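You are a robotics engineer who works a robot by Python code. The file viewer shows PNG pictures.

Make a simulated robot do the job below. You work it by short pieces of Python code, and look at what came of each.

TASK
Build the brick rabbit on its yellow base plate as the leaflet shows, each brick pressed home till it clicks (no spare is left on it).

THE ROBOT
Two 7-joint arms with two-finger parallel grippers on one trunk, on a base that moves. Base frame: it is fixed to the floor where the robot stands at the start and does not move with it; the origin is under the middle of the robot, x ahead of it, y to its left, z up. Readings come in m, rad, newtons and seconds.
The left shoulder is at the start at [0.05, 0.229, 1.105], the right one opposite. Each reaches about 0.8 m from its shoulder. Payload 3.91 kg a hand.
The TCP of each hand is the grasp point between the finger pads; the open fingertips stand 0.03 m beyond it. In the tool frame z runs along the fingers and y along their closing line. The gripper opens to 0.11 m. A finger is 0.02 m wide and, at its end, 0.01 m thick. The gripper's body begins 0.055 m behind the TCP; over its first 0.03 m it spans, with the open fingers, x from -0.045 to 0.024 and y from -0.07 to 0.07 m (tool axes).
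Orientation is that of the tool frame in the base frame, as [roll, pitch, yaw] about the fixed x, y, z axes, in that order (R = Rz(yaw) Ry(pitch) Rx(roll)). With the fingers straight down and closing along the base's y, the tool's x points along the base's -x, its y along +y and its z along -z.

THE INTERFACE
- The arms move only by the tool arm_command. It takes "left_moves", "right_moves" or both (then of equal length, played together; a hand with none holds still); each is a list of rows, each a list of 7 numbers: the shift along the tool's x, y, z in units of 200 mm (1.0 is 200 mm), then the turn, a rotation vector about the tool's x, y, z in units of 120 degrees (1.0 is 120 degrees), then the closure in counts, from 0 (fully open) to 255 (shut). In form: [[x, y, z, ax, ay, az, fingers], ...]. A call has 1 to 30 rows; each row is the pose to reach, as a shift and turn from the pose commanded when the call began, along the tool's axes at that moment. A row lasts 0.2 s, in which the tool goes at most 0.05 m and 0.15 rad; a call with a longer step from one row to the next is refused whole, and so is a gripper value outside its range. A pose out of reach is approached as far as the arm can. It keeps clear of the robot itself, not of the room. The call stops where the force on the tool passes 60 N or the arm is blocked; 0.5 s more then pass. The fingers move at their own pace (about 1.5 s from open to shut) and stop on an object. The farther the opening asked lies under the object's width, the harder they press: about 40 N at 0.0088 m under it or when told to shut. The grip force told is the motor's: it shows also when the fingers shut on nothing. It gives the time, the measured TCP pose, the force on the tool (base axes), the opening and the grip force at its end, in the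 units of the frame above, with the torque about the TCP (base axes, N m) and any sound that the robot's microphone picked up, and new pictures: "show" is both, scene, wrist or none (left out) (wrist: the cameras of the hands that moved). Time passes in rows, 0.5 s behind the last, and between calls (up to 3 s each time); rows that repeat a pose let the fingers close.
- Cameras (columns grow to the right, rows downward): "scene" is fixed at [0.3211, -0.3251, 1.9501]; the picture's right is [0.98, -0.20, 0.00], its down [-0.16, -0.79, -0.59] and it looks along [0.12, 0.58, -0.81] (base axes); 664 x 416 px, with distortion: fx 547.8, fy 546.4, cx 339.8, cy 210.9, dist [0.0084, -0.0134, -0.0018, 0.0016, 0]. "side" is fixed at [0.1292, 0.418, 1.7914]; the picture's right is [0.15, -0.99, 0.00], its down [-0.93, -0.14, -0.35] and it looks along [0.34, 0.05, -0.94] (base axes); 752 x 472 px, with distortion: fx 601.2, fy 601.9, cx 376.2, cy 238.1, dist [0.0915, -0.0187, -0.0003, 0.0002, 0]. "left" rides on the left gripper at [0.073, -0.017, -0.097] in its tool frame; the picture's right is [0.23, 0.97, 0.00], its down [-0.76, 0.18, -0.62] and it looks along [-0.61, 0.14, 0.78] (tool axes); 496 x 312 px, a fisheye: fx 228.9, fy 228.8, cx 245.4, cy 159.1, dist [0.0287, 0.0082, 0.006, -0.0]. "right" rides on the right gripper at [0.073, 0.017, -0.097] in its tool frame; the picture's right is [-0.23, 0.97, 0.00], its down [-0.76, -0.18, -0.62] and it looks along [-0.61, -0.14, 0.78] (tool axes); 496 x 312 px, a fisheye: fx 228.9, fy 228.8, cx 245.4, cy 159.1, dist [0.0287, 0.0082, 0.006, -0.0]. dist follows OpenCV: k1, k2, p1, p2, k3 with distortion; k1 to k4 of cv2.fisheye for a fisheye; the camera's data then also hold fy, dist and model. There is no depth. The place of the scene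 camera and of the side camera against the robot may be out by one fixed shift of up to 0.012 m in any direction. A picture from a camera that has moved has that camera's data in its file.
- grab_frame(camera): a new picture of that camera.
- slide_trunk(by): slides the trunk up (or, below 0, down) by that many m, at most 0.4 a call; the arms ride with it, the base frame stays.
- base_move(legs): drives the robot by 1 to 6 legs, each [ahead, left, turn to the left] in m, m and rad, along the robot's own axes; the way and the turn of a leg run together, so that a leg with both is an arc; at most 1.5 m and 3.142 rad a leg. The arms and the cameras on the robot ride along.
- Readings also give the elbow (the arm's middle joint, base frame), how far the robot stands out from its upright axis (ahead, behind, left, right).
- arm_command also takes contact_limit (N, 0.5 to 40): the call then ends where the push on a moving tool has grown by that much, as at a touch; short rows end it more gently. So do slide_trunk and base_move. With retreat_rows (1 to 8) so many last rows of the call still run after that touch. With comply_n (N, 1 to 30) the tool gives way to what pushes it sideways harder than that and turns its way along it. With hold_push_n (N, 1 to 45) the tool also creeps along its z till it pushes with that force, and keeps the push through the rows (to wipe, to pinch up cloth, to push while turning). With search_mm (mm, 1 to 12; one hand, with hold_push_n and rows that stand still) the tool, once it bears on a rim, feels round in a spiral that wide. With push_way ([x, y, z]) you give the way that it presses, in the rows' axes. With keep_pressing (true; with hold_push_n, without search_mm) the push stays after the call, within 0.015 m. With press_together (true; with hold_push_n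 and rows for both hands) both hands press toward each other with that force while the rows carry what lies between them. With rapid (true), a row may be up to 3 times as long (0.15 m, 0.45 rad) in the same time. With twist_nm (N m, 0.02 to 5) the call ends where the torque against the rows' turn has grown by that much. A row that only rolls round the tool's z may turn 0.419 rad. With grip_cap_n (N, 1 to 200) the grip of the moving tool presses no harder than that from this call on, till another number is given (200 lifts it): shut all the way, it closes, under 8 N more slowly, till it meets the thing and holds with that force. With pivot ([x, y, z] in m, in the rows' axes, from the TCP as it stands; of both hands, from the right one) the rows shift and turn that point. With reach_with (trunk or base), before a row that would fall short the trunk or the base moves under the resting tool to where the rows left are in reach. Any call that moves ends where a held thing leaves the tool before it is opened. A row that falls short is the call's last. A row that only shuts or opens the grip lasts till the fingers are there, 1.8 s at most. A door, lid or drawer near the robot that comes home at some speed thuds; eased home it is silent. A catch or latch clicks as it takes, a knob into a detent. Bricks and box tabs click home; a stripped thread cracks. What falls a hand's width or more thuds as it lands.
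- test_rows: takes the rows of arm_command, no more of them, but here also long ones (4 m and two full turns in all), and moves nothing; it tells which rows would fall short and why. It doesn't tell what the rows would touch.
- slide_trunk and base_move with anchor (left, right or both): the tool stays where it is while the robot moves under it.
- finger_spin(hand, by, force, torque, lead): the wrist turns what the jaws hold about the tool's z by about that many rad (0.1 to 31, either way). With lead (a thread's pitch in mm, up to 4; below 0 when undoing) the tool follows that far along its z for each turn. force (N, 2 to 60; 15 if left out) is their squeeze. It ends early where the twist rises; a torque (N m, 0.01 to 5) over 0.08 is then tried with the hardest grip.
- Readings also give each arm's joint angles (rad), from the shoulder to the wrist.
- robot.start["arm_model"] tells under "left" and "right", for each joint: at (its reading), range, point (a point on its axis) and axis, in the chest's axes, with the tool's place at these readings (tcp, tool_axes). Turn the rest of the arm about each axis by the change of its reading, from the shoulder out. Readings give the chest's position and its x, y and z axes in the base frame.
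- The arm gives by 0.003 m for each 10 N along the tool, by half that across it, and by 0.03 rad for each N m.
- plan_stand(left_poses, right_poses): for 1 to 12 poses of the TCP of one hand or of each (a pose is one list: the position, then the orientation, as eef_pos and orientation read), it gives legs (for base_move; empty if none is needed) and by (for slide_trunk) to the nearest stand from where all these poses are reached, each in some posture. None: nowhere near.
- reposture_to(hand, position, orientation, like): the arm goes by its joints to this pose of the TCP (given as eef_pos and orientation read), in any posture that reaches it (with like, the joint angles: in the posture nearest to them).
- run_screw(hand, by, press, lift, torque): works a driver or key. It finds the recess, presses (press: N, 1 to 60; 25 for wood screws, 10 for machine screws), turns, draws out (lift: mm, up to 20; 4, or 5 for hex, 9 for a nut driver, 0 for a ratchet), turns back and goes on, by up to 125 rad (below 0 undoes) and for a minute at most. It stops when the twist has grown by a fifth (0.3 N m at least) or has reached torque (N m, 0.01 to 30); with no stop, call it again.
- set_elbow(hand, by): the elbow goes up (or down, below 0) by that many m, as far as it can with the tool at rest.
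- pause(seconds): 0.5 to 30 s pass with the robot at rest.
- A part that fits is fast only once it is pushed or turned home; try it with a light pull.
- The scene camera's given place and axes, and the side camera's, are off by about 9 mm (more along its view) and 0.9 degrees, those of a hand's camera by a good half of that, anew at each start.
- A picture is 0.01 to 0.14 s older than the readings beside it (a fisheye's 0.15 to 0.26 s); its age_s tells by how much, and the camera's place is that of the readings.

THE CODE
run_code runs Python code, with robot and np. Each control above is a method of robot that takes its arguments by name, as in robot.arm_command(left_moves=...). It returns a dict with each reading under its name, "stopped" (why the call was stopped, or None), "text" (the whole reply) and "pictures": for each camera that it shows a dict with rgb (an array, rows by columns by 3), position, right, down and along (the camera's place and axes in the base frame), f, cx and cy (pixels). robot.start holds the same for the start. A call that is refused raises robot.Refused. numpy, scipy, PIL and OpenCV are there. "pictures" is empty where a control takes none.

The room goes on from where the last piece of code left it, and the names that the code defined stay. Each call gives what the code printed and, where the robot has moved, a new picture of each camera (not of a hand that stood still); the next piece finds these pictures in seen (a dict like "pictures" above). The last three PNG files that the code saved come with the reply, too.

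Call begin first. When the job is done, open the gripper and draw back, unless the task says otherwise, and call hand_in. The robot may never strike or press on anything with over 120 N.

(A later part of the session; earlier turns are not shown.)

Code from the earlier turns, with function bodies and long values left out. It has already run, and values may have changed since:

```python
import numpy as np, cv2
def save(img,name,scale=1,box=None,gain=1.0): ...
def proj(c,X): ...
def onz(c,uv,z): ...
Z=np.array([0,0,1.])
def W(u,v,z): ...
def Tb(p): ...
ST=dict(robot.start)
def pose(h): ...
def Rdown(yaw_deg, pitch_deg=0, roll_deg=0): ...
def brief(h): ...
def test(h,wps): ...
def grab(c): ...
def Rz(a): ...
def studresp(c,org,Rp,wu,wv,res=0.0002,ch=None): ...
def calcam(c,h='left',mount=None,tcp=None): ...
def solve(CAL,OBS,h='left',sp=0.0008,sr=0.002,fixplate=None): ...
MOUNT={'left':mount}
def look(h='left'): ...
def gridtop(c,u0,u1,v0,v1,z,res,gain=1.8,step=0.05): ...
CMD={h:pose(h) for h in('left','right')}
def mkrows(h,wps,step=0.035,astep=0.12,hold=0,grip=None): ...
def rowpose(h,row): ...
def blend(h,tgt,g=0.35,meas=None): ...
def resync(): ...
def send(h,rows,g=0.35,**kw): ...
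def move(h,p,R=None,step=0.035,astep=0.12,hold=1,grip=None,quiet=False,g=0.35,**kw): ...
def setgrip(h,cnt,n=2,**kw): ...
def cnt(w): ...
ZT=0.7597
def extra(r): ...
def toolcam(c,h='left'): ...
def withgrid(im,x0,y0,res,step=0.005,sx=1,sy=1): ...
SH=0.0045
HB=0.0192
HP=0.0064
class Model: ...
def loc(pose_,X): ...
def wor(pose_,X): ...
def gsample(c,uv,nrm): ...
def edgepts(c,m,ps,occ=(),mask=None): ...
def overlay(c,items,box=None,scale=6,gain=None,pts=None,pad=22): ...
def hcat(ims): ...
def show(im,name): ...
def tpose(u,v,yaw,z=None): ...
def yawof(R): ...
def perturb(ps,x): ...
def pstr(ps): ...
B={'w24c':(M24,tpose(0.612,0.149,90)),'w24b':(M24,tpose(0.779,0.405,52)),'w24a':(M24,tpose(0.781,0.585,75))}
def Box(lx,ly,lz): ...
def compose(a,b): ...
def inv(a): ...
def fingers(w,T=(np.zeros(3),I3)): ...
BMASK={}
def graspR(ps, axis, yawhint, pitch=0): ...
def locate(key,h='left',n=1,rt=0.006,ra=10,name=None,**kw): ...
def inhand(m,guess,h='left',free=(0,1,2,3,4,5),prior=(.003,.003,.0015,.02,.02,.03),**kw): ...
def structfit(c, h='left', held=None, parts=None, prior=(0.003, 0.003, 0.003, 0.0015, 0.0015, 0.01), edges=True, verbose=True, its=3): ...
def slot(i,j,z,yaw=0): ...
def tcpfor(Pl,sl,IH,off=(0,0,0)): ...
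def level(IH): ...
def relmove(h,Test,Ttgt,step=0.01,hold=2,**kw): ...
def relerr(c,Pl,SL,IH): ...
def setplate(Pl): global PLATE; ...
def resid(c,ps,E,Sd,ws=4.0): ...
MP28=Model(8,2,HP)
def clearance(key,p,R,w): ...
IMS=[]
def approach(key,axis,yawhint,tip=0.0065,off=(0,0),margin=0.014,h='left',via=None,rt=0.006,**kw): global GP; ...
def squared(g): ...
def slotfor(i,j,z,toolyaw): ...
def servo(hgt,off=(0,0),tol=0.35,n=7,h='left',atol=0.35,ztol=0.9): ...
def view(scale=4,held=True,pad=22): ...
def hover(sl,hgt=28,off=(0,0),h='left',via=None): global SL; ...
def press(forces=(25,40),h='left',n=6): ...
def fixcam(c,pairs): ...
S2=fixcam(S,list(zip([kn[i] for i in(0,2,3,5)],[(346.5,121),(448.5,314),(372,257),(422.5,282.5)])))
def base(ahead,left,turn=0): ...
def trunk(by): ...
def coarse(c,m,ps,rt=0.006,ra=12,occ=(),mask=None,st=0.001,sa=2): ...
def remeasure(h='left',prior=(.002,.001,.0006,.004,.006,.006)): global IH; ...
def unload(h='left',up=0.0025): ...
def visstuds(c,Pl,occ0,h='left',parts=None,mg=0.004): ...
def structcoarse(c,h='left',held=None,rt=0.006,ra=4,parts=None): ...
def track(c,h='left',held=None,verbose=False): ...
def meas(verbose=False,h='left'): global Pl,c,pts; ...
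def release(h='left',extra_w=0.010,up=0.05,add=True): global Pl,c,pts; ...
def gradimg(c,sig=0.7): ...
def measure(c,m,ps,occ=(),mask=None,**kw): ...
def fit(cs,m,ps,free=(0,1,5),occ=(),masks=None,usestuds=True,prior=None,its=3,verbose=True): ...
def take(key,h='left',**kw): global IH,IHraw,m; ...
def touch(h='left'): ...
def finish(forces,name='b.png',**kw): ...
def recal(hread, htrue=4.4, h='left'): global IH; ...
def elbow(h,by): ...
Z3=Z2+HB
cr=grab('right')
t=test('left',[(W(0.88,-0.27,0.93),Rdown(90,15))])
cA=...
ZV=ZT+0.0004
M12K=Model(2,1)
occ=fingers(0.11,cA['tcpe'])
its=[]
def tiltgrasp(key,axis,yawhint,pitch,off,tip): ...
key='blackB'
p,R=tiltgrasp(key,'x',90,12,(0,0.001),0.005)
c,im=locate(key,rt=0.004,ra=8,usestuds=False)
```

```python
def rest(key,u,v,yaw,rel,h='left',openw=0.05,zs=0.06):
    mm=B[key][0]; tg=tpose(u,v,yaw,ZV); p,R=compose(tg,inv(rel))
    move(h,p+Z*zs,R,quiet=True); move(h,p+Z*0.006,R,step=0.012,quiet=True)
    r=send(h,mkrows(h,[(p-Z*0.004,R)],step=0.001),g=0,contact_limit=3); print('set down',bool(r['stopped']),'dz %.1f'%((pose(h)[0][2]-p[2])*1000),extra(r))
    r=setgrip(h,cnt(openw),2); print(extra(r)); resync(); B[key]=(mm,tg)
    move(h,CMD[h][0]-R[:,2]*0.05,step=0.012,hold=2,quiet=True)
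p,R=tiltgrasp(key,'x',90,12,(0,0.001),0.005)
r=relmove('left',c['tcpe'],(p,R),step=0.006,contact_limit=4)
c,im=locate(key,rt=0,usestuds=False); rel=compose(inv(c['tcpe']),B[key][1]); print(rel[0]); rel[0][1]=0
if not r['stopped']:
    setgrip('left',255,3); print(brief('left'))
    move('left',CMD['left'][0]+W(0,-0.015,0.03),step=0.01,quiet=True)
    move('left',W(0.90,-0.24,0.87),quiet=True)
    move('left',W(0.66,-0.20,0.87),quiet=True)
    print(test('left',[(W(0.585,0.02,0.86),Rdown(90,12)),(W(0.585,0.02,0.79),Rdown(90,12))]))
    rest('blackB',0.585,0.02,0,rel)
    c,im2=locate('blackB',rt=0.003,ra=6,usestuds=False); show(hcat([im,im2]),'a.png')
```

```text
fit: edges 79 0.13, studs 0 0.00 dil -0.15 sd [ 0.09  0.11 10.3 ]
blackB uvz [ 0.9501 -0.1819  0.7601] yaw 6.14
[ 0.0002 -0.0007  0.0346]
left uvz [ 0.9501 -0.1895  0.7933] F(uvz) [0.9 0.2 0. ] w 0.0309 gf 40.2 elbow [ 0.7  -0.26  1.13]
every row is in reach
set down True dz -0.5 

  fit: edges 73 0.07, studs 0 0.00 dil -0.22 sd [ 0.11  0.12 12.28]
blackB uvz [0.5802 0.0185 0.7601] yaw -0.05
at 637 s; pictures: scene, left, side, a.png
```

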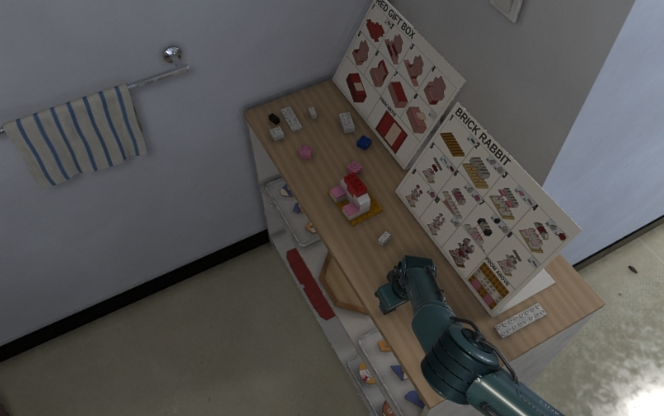

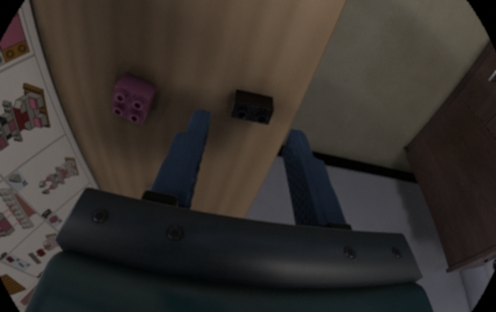

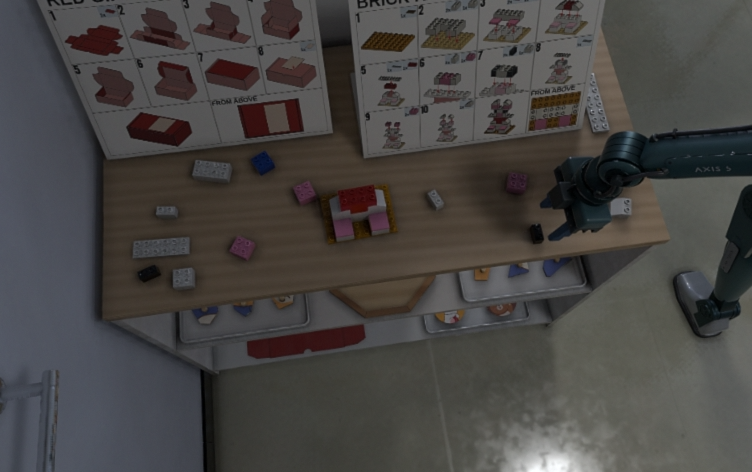

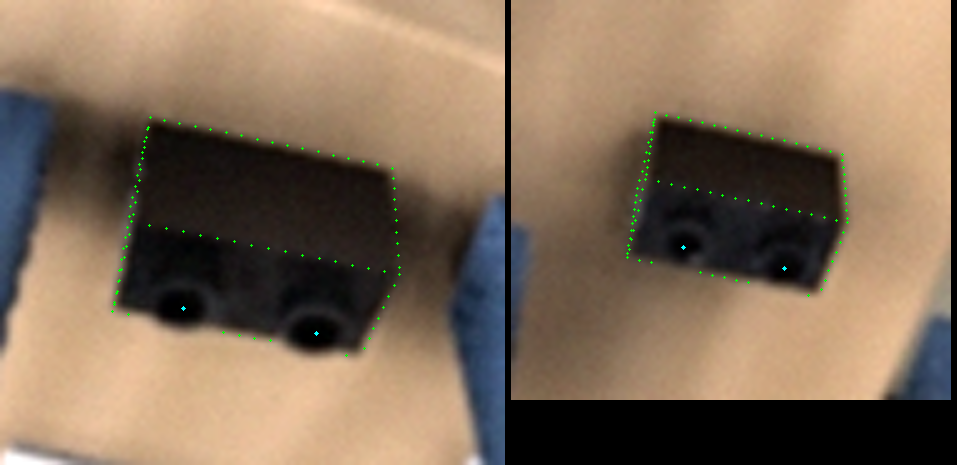

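```python
key='pl28'; B[key]=(MP28,tpose(0.832,-0.150,-0.6,ZV))
move('left',W(0.64,-0.12,0.89),Rdown(60,12),quiet=True)
p,R=tiltgrasp(key,'y',0,12,(-0.048,0),0.003); print(Tb(p),test('left',[(p-R[:,2]*0.07,R),(p,R)]))
move('left',p-R[:,2]*0.07,R,grip=cnt(0.075),hold=3)
move('left',p-R[:,2]*0.045,R,hold=3)
c,im=locate(key,rt=0.003,ra=3); show(im,'a.png')
show(gridtop(c,0.72,0.92,-0.22,-0.06,ZT+0.003,0.00025,1.7,step=0.02),'b.png')
```

```text
[ 0.7778 -0.1494  0.7924] every row is in reach
left uvz [ 0.7654 -0.1473  0.8614] F(uvz) [-0.4 -0.3 -0.5] w 0.0751 gf 0.0 elbow [ 0.51 -0.25  1.22] err 3.0mm 0.13deg stopped: None 
left uvz [ 0.77   -0.149   0.8378] F(uvz) [0.  0.1 0.2] w 0.0751 gf 0.0 elbow [ 0.52 -0.25  1.21] err 2.1mm 0.22deg stopped: None 
  fit: edges 238 0.12, studs 0 0.00 dil 0.09 sd [0.14 0.05 1.4 ]
pl28 uvz [ 0.8365 -0.1511  0.7601] yaw -1.05
at 643 s; pictures: scene, left, side, a.png, b.png
```

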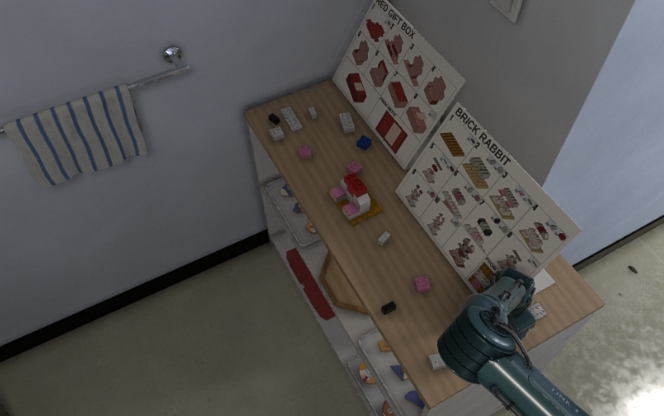

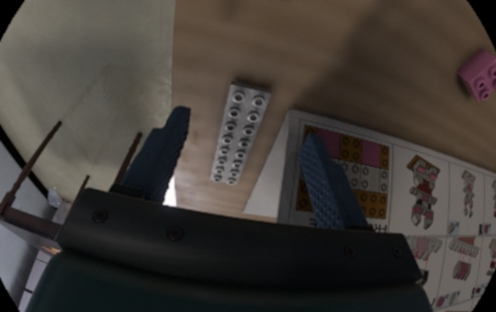

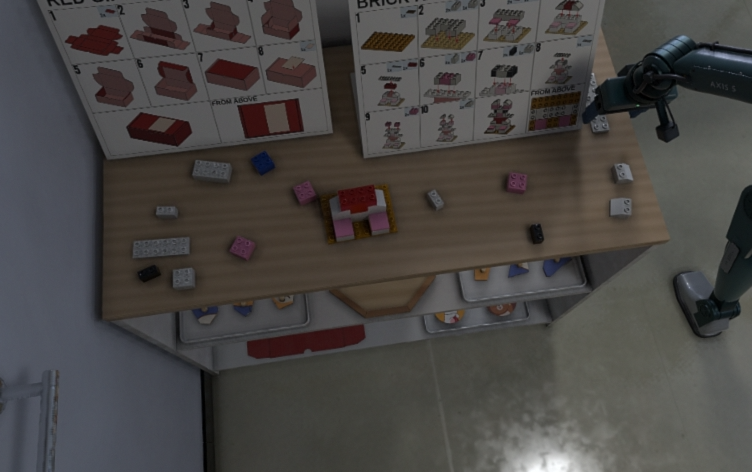

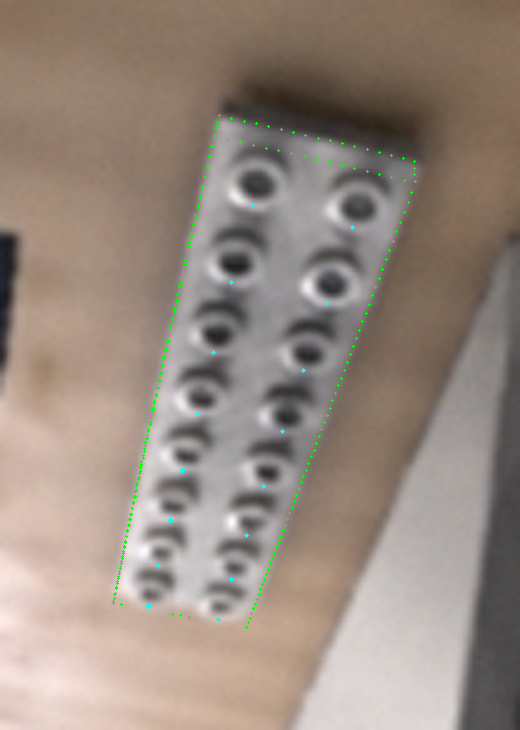

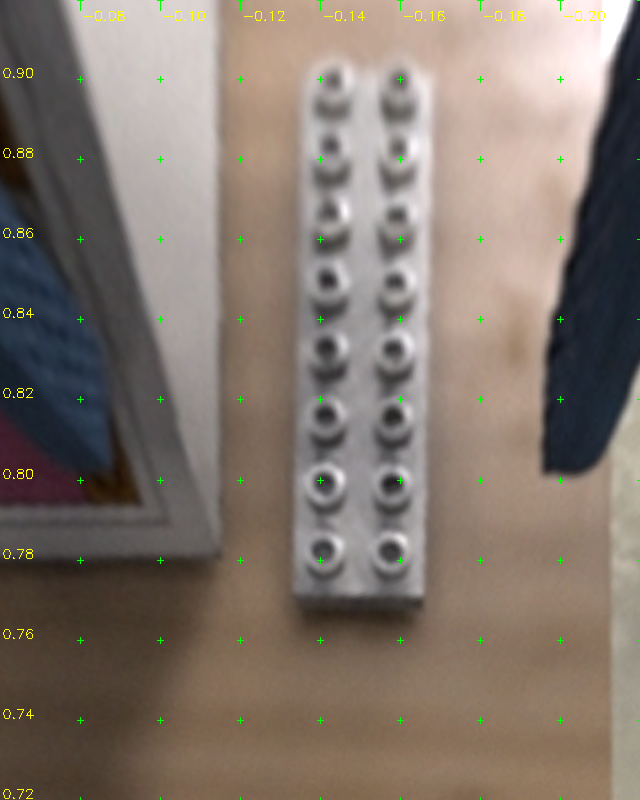

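```python
def studcoarse(c,m,ps,occ,h='left',rt=0.006,ra=4):
    X=wor(ps,m.studs); ok=np.ones(len(X),bool)
    for mo,po in occ: ok&=~mo.blocked(loc(po,X),loc(po,c['position']),eps=-0.003)
    q=proj(c,X).round().astype(int); ok&=(q[:,1]>4)&~BMASK[h][np.clip(q[:,1],0,311),np.clip(q[:,0],0,495)]
    if ok.sum()<2: return ps
    wu,wv,res=2*m.a+0.03,2*m.b+0.04,0.0002
    rs=np.clip(studresp(c,wor(ps,np.array([0,0,m.h+SH])),ps[1],wu,wv,res)[0],-0.3,0.45)
    g=np.arange(-rt,rt+1e-9,0.0005); sh=np.array([[a,b,0] for a in g for b in g]); best=(-9,)
    for a in np.arange(-ra,ra+1e-9,0.5):
        X=(m.studs[ok]@Rz(np.radians(a)).T)[None]+sh[:,None]
        s=rs[((wu/2-X[...,0])/res).round().astype(int),((wv/2-X[...,1])/res).round().astype(int)].mean(1)-0.002*abs(a); k=s.argmax()
        if s[k]>best[0]: best=(s[k],np.r_[sh[k],0,0,np.radians(a)])
    return perturb(ps,best[1])
def locate(key,h='left',n=1,rt=0.006,ra=10,name=None,**kw):
    m,ps=B[key]; c=look(h); occ=fingers(ST[h+'_grip_width'],c['tcpe'])
    if rt: ps=coarse(c,m,ps,rt,ra,occ,BMASK[h])
    if len(m.studs)>=4: ps=studcoarse(c,m,ps,occ,h,0.006 if rt else 0.003)
    ps,Ms=fit(c,m,ps,occ=occ,masks=[BMASK[h]],verbose=False,**kw); B[key]=(m,ps); print(key,pstr(ps),'studs',len(Ms[0][1][1]))
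    blend(h,CMD[h],0.5,c['tcpe'])
    return c,overlay(c,[(m,ps)],pts=Ms[0][1][1],scale=5)
c,im=locate(key,rt=0.003,ra=2)
p,R=tiltgrasp(key,'y',0,12,(-0.050,0),0.003)
move('left',p-R[:,2]*0.018,R,grip=cnt(0.041),hold=4,step=0.01)
c,im=locate(key,rt=0); p,R=tiltgrasp(key,'y',0,12,(-0.050,0),0.003)
r=relmove('left',c['tcpe'],(p,R),step=0.003,contact_limit=3)
c,im2=locate(key,rt=0); p,R=tiltgrasp(key,'y',0,12,(-0.050,0),0.003); print(compose(inv(c['tcpe']),(p,R))[0]*1000,r['stopped'],brief('left'))
show(hcat([im,im2]),'a.png')
```

```text
pl28 uvz [ 0.8327 -0.1509  0.7601] yaw -0.92 studs 16
left uvz [ 0.7715 -0.1499  0.8094] F(uvz) [ 0.5 -0.  -0.2] w 0.0410 gf 0.0 elbow [ 0.53 -0.24  1.2 ] err 1.5mm 0.09deg stopped: None 
pl28 uvz [ 0.8314 -0.1511  0.7601] yaw -0.88 studs 16
pl28 uvz [ 0.8319 -0.1508  0.7601] yaw -0.95 studs 12
[-0.1024  0.3851 -0.1347] None left uvz [ 0.7755 -0.1502  0.7918] F(uvz) [0.  0.5 0.3] w 0.0410 gf 0.0 elbow [ 0.55 -0.24  1.2 ]
at 647 s; pictures: scene, left, side, a.png
```

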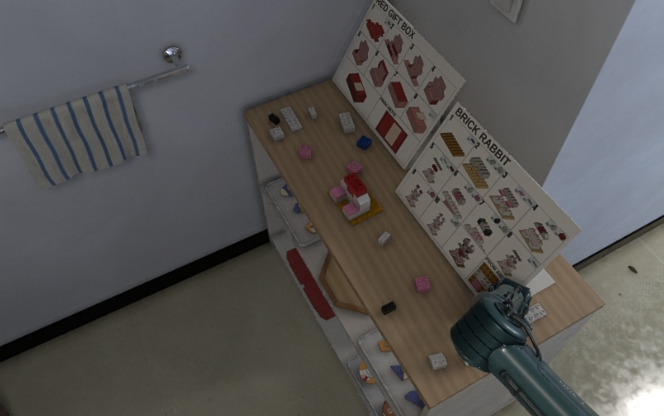

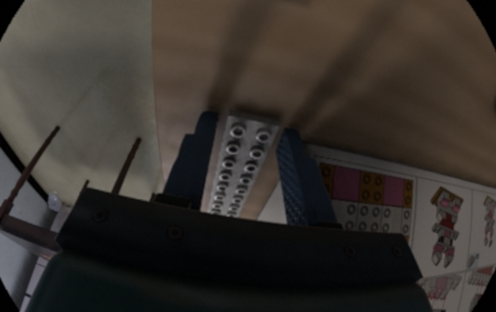

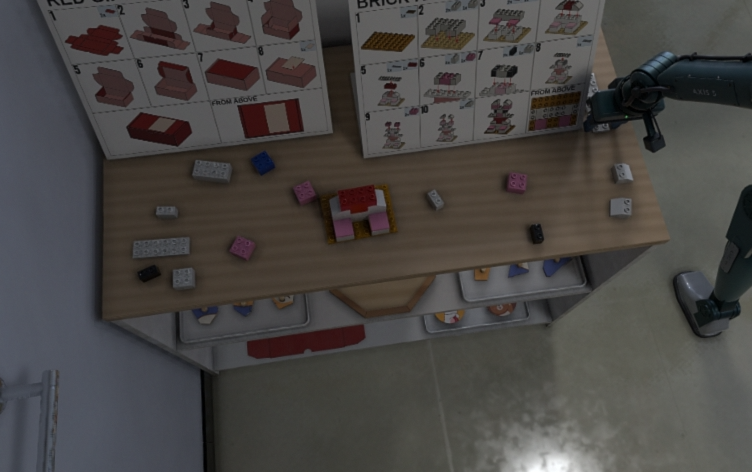

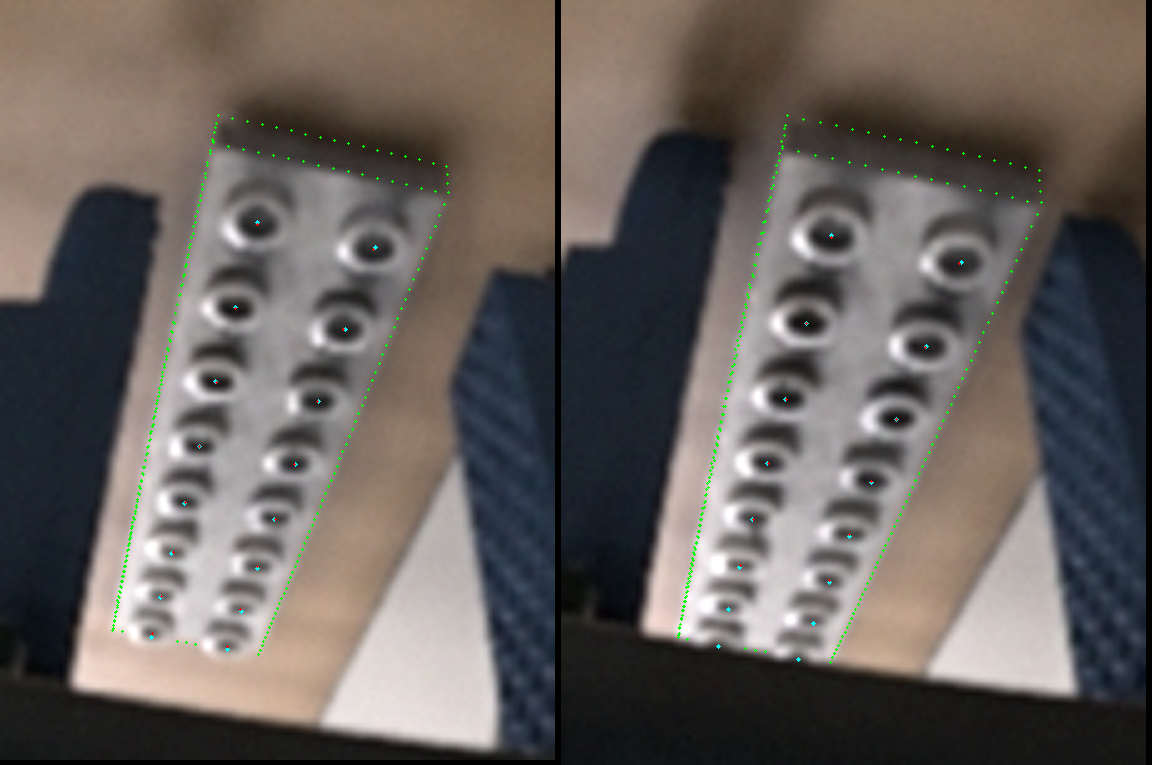

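```python
rel=compose(inv(c['tcpe']),B[key][1])
setgrip('left',255,3); print(brief('left'))
move('left',CMD['left'][0]+W(-0.01,-0.008,0.012),step=0.005,quiet=True)
rel2,c,im=inhand(MP28,rel,prior=(.002,.002,.002,.02,.05,.02)); show(im,'a.png')
```

```text
left uvz [ 0.7755 -0.1501  0.7918] F(uvz) [ 0.4 -0.1 -0.3] w 0.0306 gf 39.9 elbow [ 0.55 -0.24  1.2 ]
  fit: edges 103 0.18, studs 9 0.03 dil 0.04 sd [0.46 0.11 0.32]
in hand: pos mm [-49.53  -0.1   44.54] rot vs guess (tool, deg) [-0.72  0.12  0.24] w 0.0306
at 650 s; pictures: scene, left, side, a.png
```

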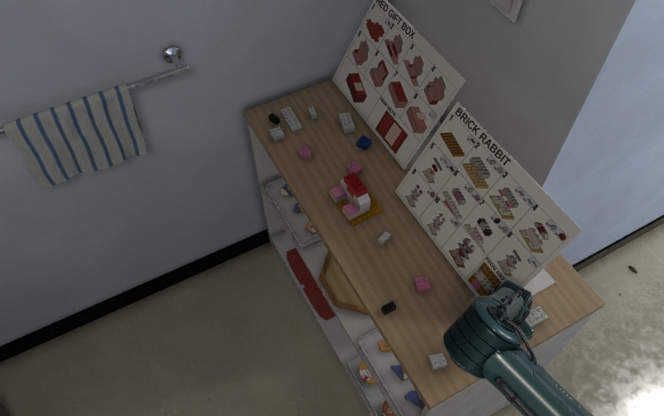

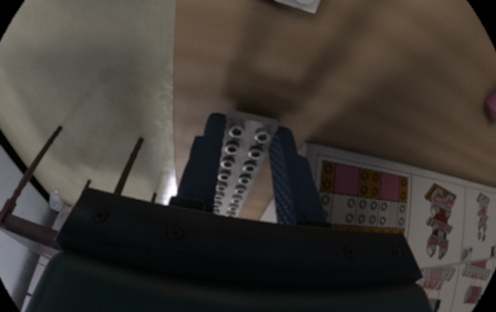

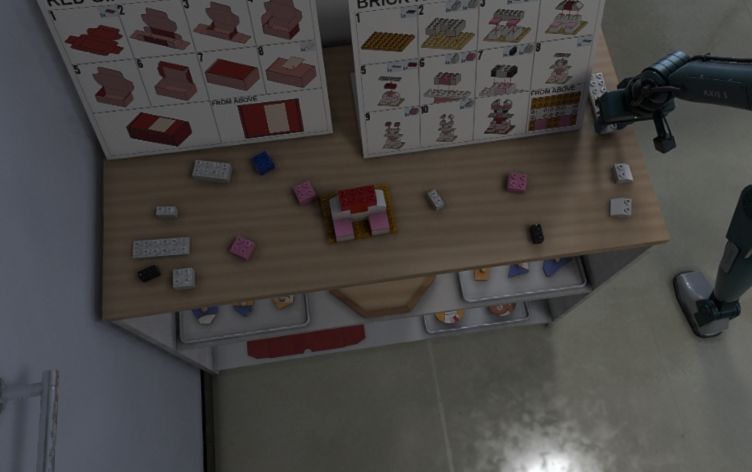

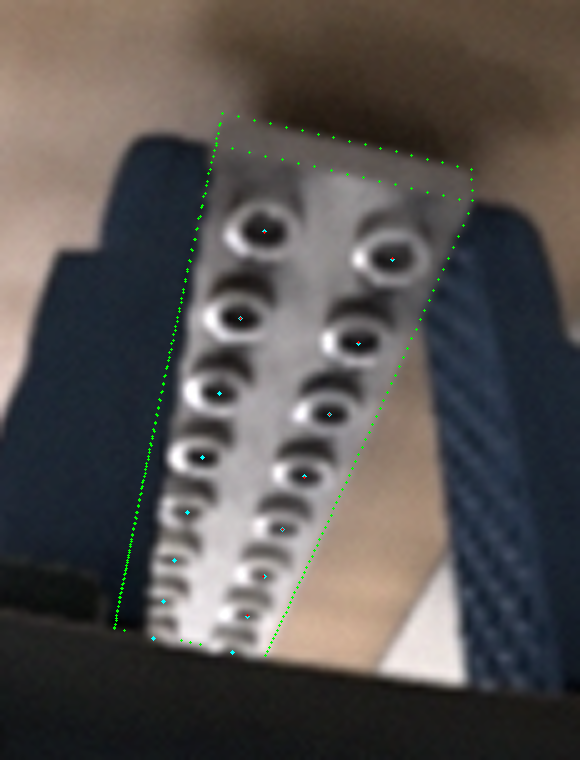

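```python
move('left',W(0.745,-0.165,0.85),quiet=True)
move('left',W(0.61,-0.165,0.85),quiet=True)
rest('pl28',0.665,-0.058,0,rel,openw=0.046)
SAFEZ=0.85
if approach('pl28','y',0,tip=0.0010,margin=0.014):
    take('pl28')
show(hcat(IMS),'a.png')
```

```text
set down True dz 0.5 

clear [(np.float64(39.2), 'slopeB'), (np.float64(40.0), 'p22C')] yaw -0.0
pl28 uvz [ 0.6663 -0.0587  0.7601] yaw -0.05 studs 16
pl28 uvz [ 0.6652 -0.0586  0.7601] yaw -0.11 studs 16
pl28 uvz [ 0.6655 -0.0588  0.7601] yaw -0.12 studs 16
grasp offset (tool mm) [ 1.    0.75 -1.76] left uvz [ 0.6663 -0.0595  0.7896] F(uvz) [0.2 0.6 0.5] w 0.0452 gf 0.0 elbow [ 0.54 -0.24  1.19]
pl28 uvz [ 0.6665 -0.059   0.7601] yaw -0.14 studs 16
grasp offset (tool mm) [-1.18  0.28  1.82]
left uvz [ 0.6647 -0.0592  0.7925] F(uvz) [-0.4  0.   0. ] w 0.0309 gf 40.7 elbow [ 0.54 -0.24  1.19] 
expected [-1.07  0.   32.82]
  fit: edges 153 0.20, studs 13 0.06 dil 0.22 sd [0.08 0.05 0.14]
in hand: pos mm [-0.54 -0.23 32.  ] rot vs guess (tool, deg) [-0.18  0.31 -0.02] w 0.0309
at 671 s; pictures: scene, left, side
```

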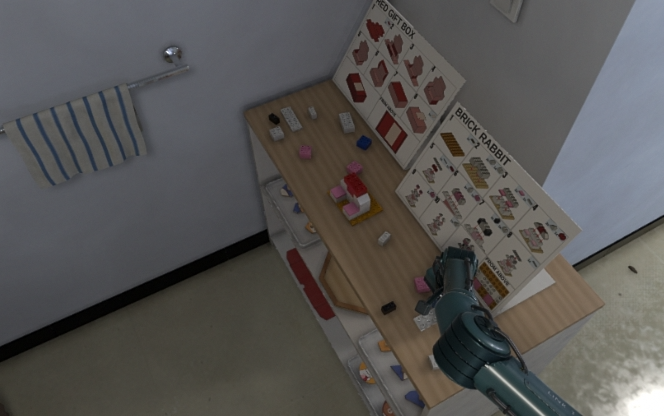

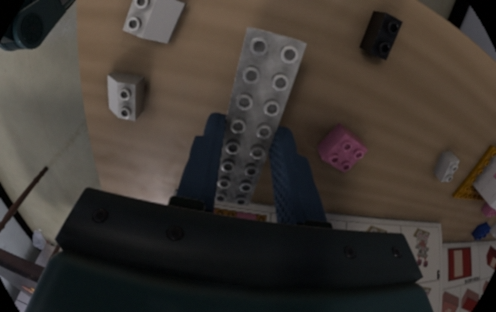

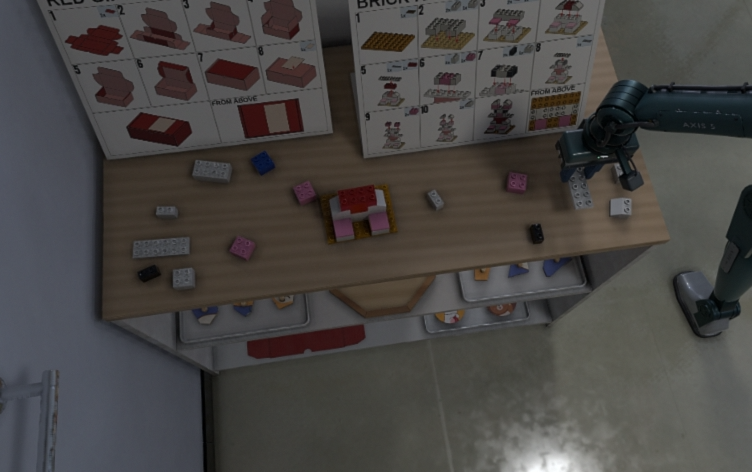

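```python
move('left',W(0.67,-0.15,0.96),quiet=True)
move('left',W(0.87,-0.50,1.0),Rdown(45),quiet=True); print(brief('left'),ST['stands out'])
base(-0.335,0)
base(0,0.80)
print(brief('left'),ST['left_joint angles'])
Z4=Z3+HB; SAFEZ=0.92
if hover(slotfor(0,0,Z4,90),22):
    show(view(),'a.png')
```

```text
left uvz [ 0.8695 -0.5022  0.9958] F(uvz) [ 0.1  0.4 -0.4] w 0.0309 gf 40.4 elbow [ 0.7  -0.26  1.15] [0.376, 0.295, 0.585, 0.6]
base None  [ 0.2139 -0.7765] 0.1
base None  [0.22   0.0045] -0.4
left uvz [0.5424 0.2793 0.9978] F(uvz) [ 0.3  0.  -0.1] w 0.0309 gf 40.2 elbow [0.37 0.53 1.15] [1.121, 1.269, -1.096, 2.344, 1.503, -1.693, 1.826]
  struct: d(uvz mm) [ 0.1  -0.1   0.88] rot [ 0.01 -0.02 -0.41] edges 264 0.18 studs 13 0.08 sd [0.19 0.19 0.21 1.4  1.47 0.98]
hover [-0.9   1.67 20.45] [-0.04  0.11  0.19]
at 688 s; pictures: scene, right, left, side, a.png
```

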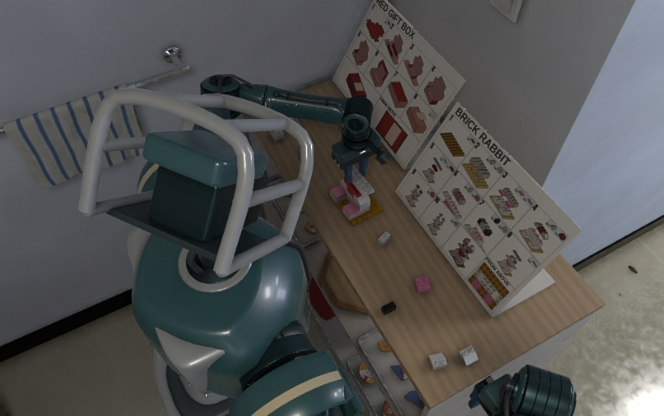

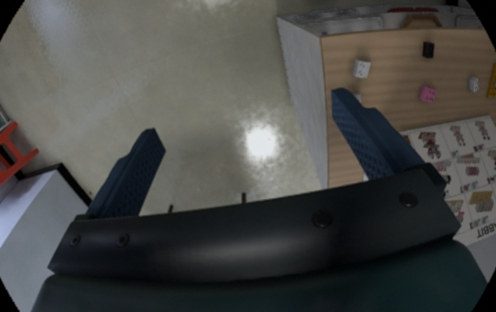

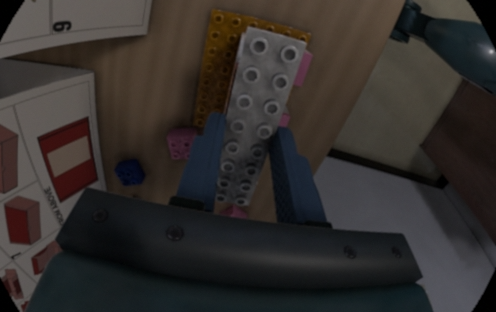

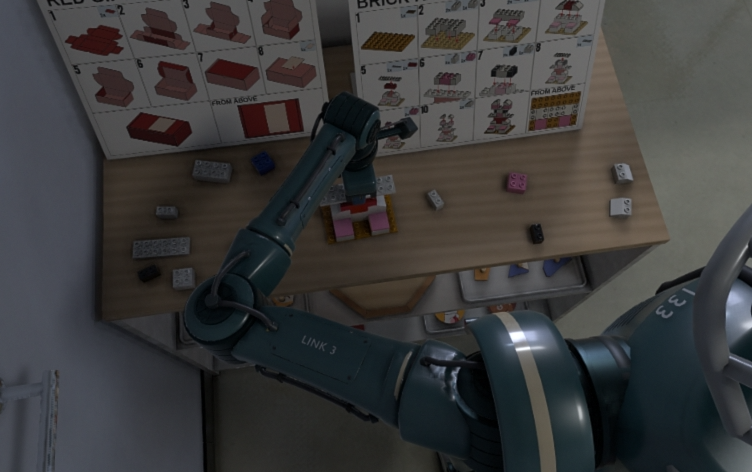

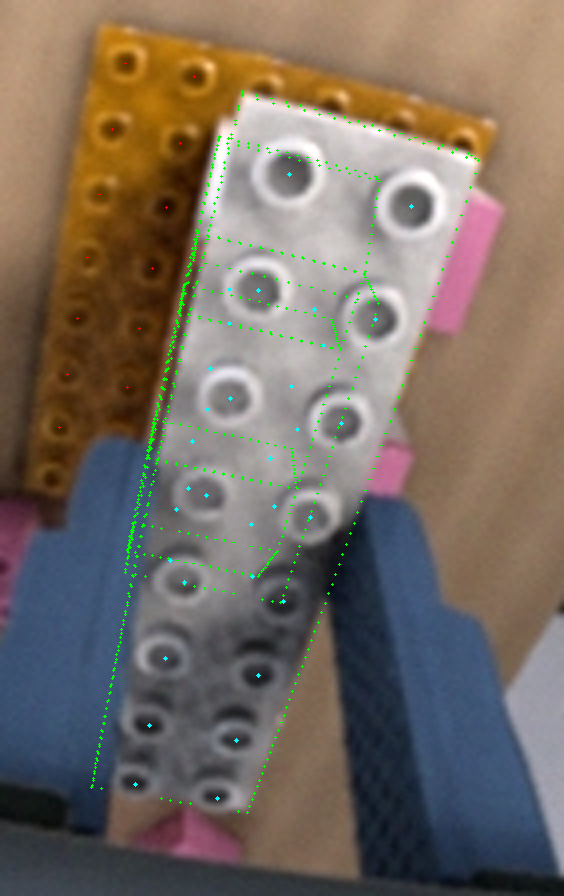

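```python
servo(12,tol=0.6); servo(6.0,atol=0.3); finish((30,38))
```

```text
servo 2 [-0.26 -0.55 12.37] [-0.    0.11 -0.28] True
   servo 3 [-0.05 -0.33  5.11] [-0.01  0.13  0.15] True
touch [-0.03  0.46  3.13] [-0.03  0.12  0.06] F [-0.8  0.8  0. ] True 
press 30 -> heard: click None F [-6.3  2.4 30.1] T [-0.03, 0.29, -0.03] [ 0.05  0.43 -0.43] [ 0.16 -0.42  0.07]
eased [ 0.1 -0.1  2.8] 
  struct: d(uvz mm) [ 0.02 -0.04  0.36] rot [-0.16  0.12  0.  ] edges 531 0.18 studs 32 0.07 sd [0.07 0.08 0.12 0.63 0.6  0.62]
plate uvz [0.6659 0.3295 0.7596] yaw 3.08
at 704 s; pictures: scene, left, side, b.png
```

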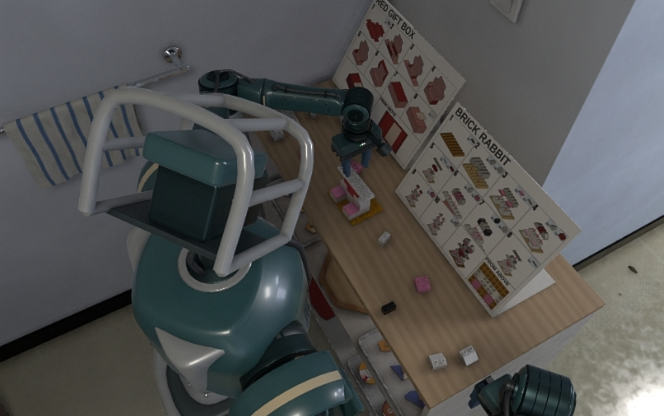

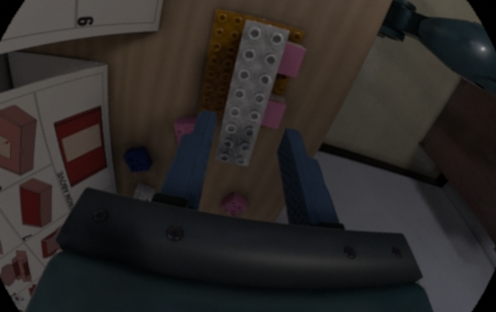

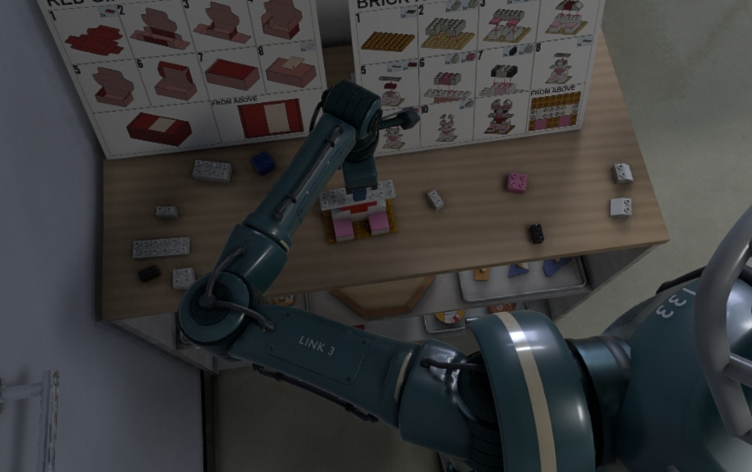

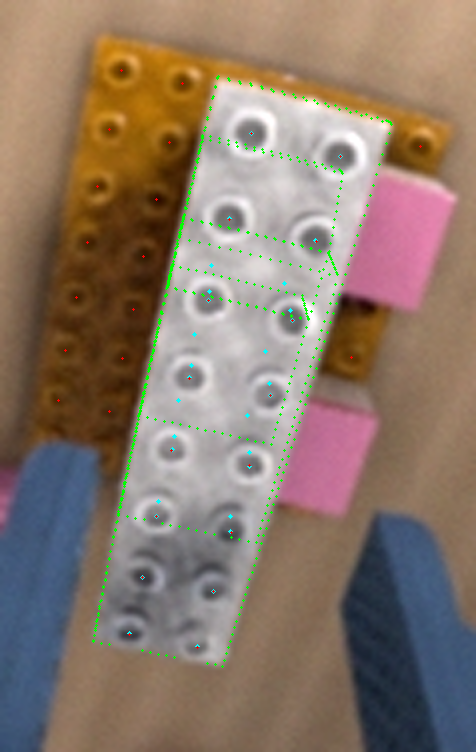

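```python
Z5=Z4+HP; SAFEZ=0.93
if approach('w12B','x',112):
    take('w12B'); show(hcat(IMS),'a.png')
    if hover(slotfor(0,1.5,Z5,90),20):
        servo(12,tol=0.6); servo(6.0); finish((12,18))
else: show(hcat(IMS),'a.png')
```

```text
clear [(np.float64(57.3), 'plate'), (np.float64(114.3), 'p22C')] yaw 112.0
w12B uvz [0.6708 0.1863 0.7601] yaw 22.02 studs 2
w12B uvz [0.6704 0.1872 0.7601] yaw 20.52 studs 2
w12B uvz [0.6694 0.1871 0.7601] yaw 21.76 studs 2
grasp offset (tool mm) [-1.92 -1.24 -0.33] left uvz [0.6684 0.1848 0.7961] F(uvz) [-0.4 -0.8  0.3] w 0.0457 gf 0.2 elbow [0.48 0.41 1.03]
w12B uvz [0.6707 0.1874 0.7601] yaw 21.94 studs 2
grasp offset (tool mm) [ 0.88  0.02 -0.53]
left uvz [0.6697 0.1886 0.7962] F(uvz) [ 0.4 -0.  -0.2] w 0.0302 gf 40.2 elbow [0.48 0.41 1.04] 
expected [ 1.06  0.   35.97]
  fit: edges 39 0.07, studs 2 0.25 dil 0.05 sd [0.17 0.27 0.43]
in hand: pos mm [ 0.76 -0.24 36.41] rot vs guess (tool, deg) [ 0.08  0.   -0.07] w 0.0302
  struct: d(uvz mm) [-0.03 -0.76  1.91] rot [-0.11  0.12  0.02] edges 356 0.17 studs 24 0.09 sd [0.08 0.07 0.15 0.62 0.62 0.76]
hover [ 0.08 -0.53 20.16] [ 0.18 -0.08  0.13]
   servo 2 [ 0.06  0.01 11.5 ] [ 0.17 -0.04 -0.33] True
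   servo 2 [0.13 0.09 6.08] [ 0.1  -0.08  0.25] True
touch [-0.09  0.65  1.99] [-0.08  0.06  0.18] F [ 0.  -0.2 -0.3] True 
press 12 -> heard: click None F [-1.7  0.9 12.8] T [-0.01, 0.09, -0.02] [-0.04  0.61 -0.77] [-0.05 -0.11  0.22]
eased [-0.5 -0.9  2.5] 
  struct: d(uvz mm) [0.03 0.1  0.29] rot [-0.1   0.1  -0.05] edges 465 0.19 studs 28 0.08 sd [0.09 0.09 0.15 0.65 0.63 0.71]
plate uvz [0.6659 0.3288 0.7596] yaw 2.93
at 736 s; pictures: scene, left, side, a.png, b.png
```

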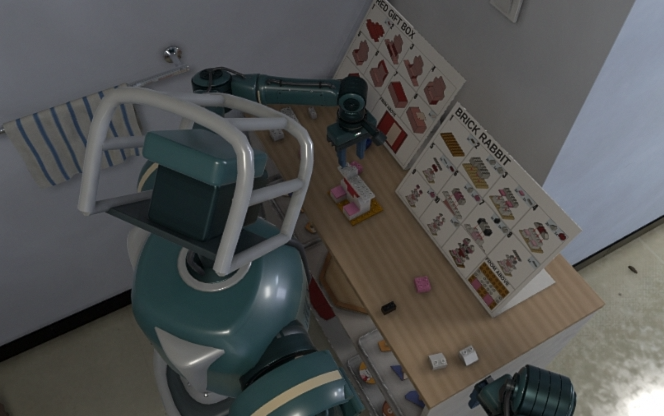

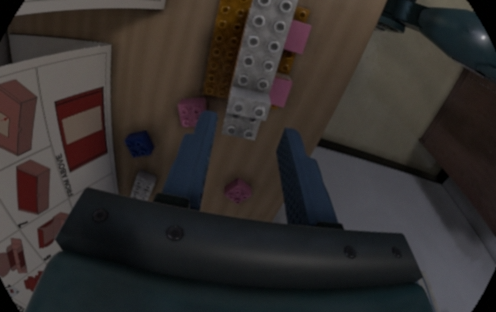

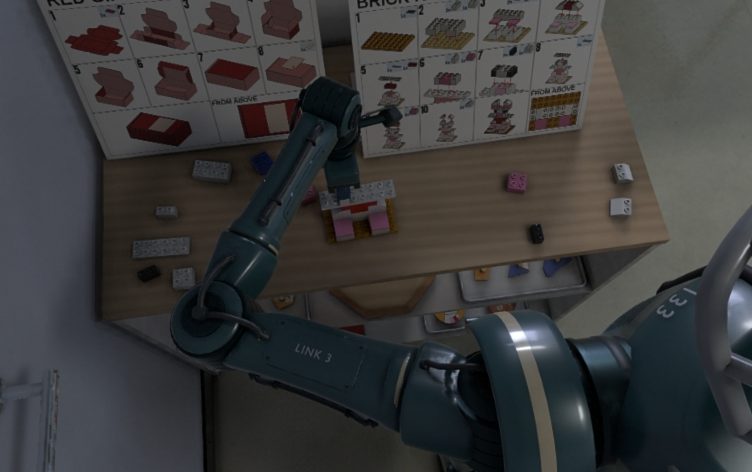

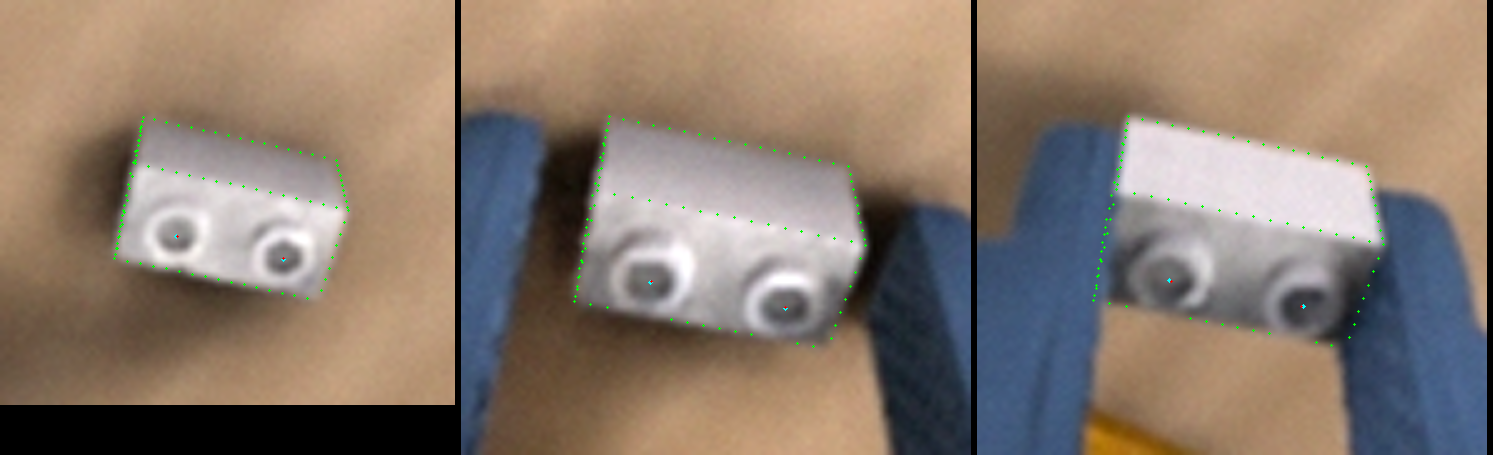

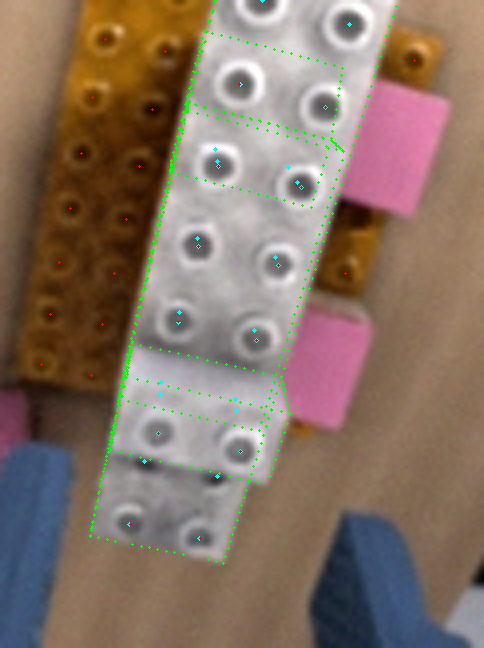

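```python
key='p22A'
p,R=tiltgrasp(key,'y',17,-16,(0,0),0.006); print(Tb(p),test('left',[(W(0.72,0.44,0.95),R),(p+W(0.012,0.008,0.05),R),(p,R)]))
print('camera at',Tb(p+R@MOUNT['left'][0]),clearance(key,p+R[:,2]*0.03,R,0.046))
move('left',W(0.70,0.42,0.96),Rdown(50),quiet=True)
move('left',W(0.735,0.44,0.93),R,grip=cnt(0.06),quiet=True)
move('left',p-R[:,2]*0.05,R,hold=3)
c,im=locate(key,rt=0.003,ra=5); show(im,'a.png')
```

```text
[0.7254 0.424  0.7949] every row is in reach
camera at [0.689  0.3928 0.9077] [(np.float64(4.4), 'plate'), (np.float64(59.5), 'blue')]
left uvz [0.7392 0.4258 0.8433] F(uvz) [ 0.3  0.7 -0.2] w 0.0602 gf 0.2 elbow [0.5  0.43 1.09] err 2.3mm 0.26deg stopped: None 
p22A uvz [0.7174 0.4216 0.7601] yaw 17.12 studs 4
at 741 s; pictures: scene, left, side, a.png
```

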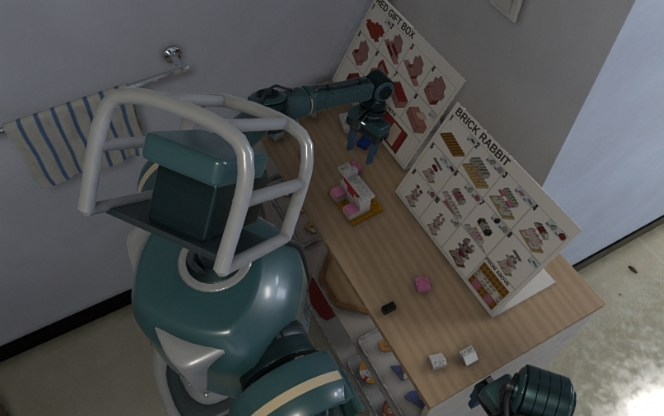

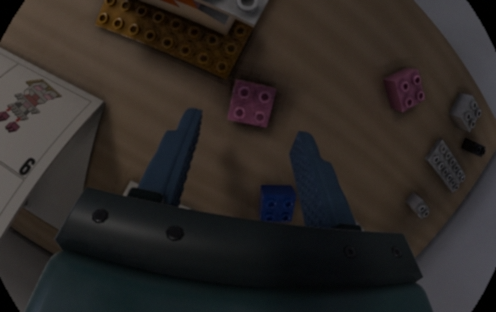

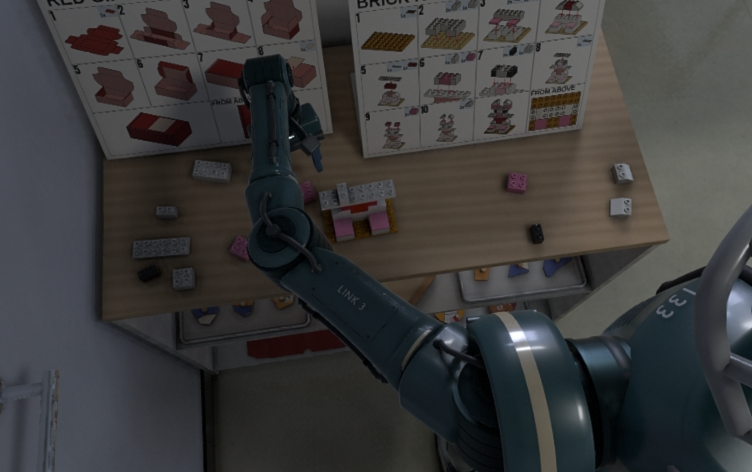

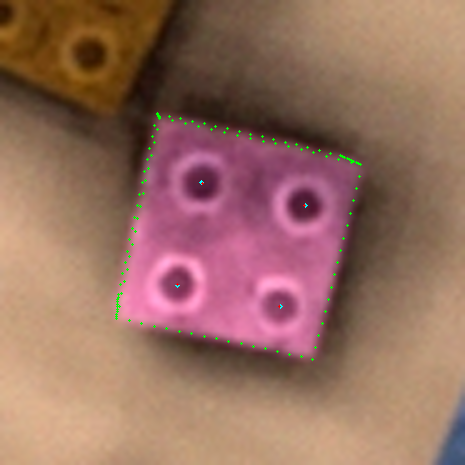

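```python
p,R=tiltgrasp(key,'y',17,-16,(0.001,0),0.0085)
move('left',p-R[:,2]*0.025,R,grip=cnt(0.042),hold=3,step=0.01,quiet=True)
c,im=locate(key,rt=0); p,R=tiltgrasp(key,'y',17,-16,(0.001,0),0.0085)
r=relmove('left',c['tcpe'],(p,R),step=0.004,contact_limit=3)
c,im=locate(key,rt=0); rel=compose(inv(c['tcpe']),B[key][1]); print(rel[0],r['stopped']); rel[0][1]=0
if not r['stopped']:
    setgrip('left',255,3); print(brief('left'))
    move('left',CMD['left'][0]+W(0.008,0.012,0.035),step=0.01,quiet=True)
    rest('p22A',0.705,0.515,0,rel,zs=0.035,openw=0.046)
    SAFEZ=0.86
    if approach('p22A','y',0):
        take('p22A'); show(hcat(IMS),'a.png'); SAFEZ=0.935
        if hover(slotfor(0,0,Z5,90),28,(0,-1.5)):
            servo(25,(0,-1.5),tol=0.6); servo(6.5,(0,-1.0),tol=0.6); servo(6.0,(0,0.1)); finish((16,22))
```

```text
p22A uvz [0.7173 0.4223 0.7601] yaw 17.00 studs 4
p22A uvz [0.7178 0.4229 0.7601] yaw 16.85 studs 4
[-0.0016  0.0002  0.0383] None
left uvz [0.7258 0.4257 0.7977] F(uvz) [ 0.1 -0.   0.7] w 0.0302 gf 40.2 elbow [0.49 0.42 1.07]
set down True dz -1.1 

clear [(np.float64(46.1), 'w24a'), (np.float64(47.1), 'p22B')] yaw -0.0
p22A uvz [0.7061 0.5136 0.7601] yaw 0.23 studs 4
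p22A uvz [0.7056 0.5145 0.7601] yaw 0.53 studs 4
p22A uvz [0.705  0.5137 0.7601] yaw 0.15 studs 4
grasp offset (tool mm) [-0.99  0.38  0.24] left uvz [0.7037 0.5134 0.7967] F(uvz) [ 0.1  0.6 -0.3] w 0.0452 gf 0.1 elbow [0.42 0.49 1.09]
p22A uvz [0.706  0.5141 0.7601] yaw -0.06 studs 4
grasp offset (tool mm) [0.07 0.24 0.66]
left uvz [0.7059 0.513  0.7964] F(uvz) [-0.5 -0.1  0.3] w 0.0302 gf 40.1 elbow [0.42 0.49 1.09] 
expected [ 0.07  0.   37.16]
  fit: edges 59 0.16, studs 4 0.31 dil 0.06 sd [0.24 0.12 0.36]
in hand: pos mm [ 0.18 -0.4  36.98] rot vs guess (tool, deg) [-0.02 -0.16 -0.13] w 0.0302
  struct: d(uvz mm) [-0.1  -0.4   1.38] rot [-0.12  0.13  0.14] edges 453 0.20 studs 22 0.08 sd [0.08 0.08 0.16 0.65 0.66 0.78]
hover [-2.58 -2.1  28.02] [-0.03 -0.15 -0.32]
   servo 1 [ 0.37 -1.37 24.96] [-0.04 -0.05  0.22] True
   servo 1 [ 0.28 -1.1   6.12] [-0.06 -0.07  0.22] True
   servo 6 [ 0.06 -0.3   5.35] [-0.04 -0.04 -0.28] False
touch [-0.09  0.21  3.1 ] [-0.07 -0.08  0.01] F [-0.5 -1.2  0.2] True 
press 16 -> heard: click None F [-3.3  1.2 16.2] T [-0.01, 0.14, 0.04] [-0.07  0.22 -0.25] [0.16 0.17 0.14]
eased [-1.  -0.8  2.1] 
  struct: d(uvz mm) [ 0.02 -0.42  0.66] rot [-0.08  0.09  0.1 ] edges 527 0.20 studs 30 0.13 sd [0.08 0.08 0.13 0.62 0.59 0.7 ]
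plate uvz [0.6669 0.3283 0.7596] yaw 2.85
at 793 s; pictures: scene, left, side, a.png, b.png
```

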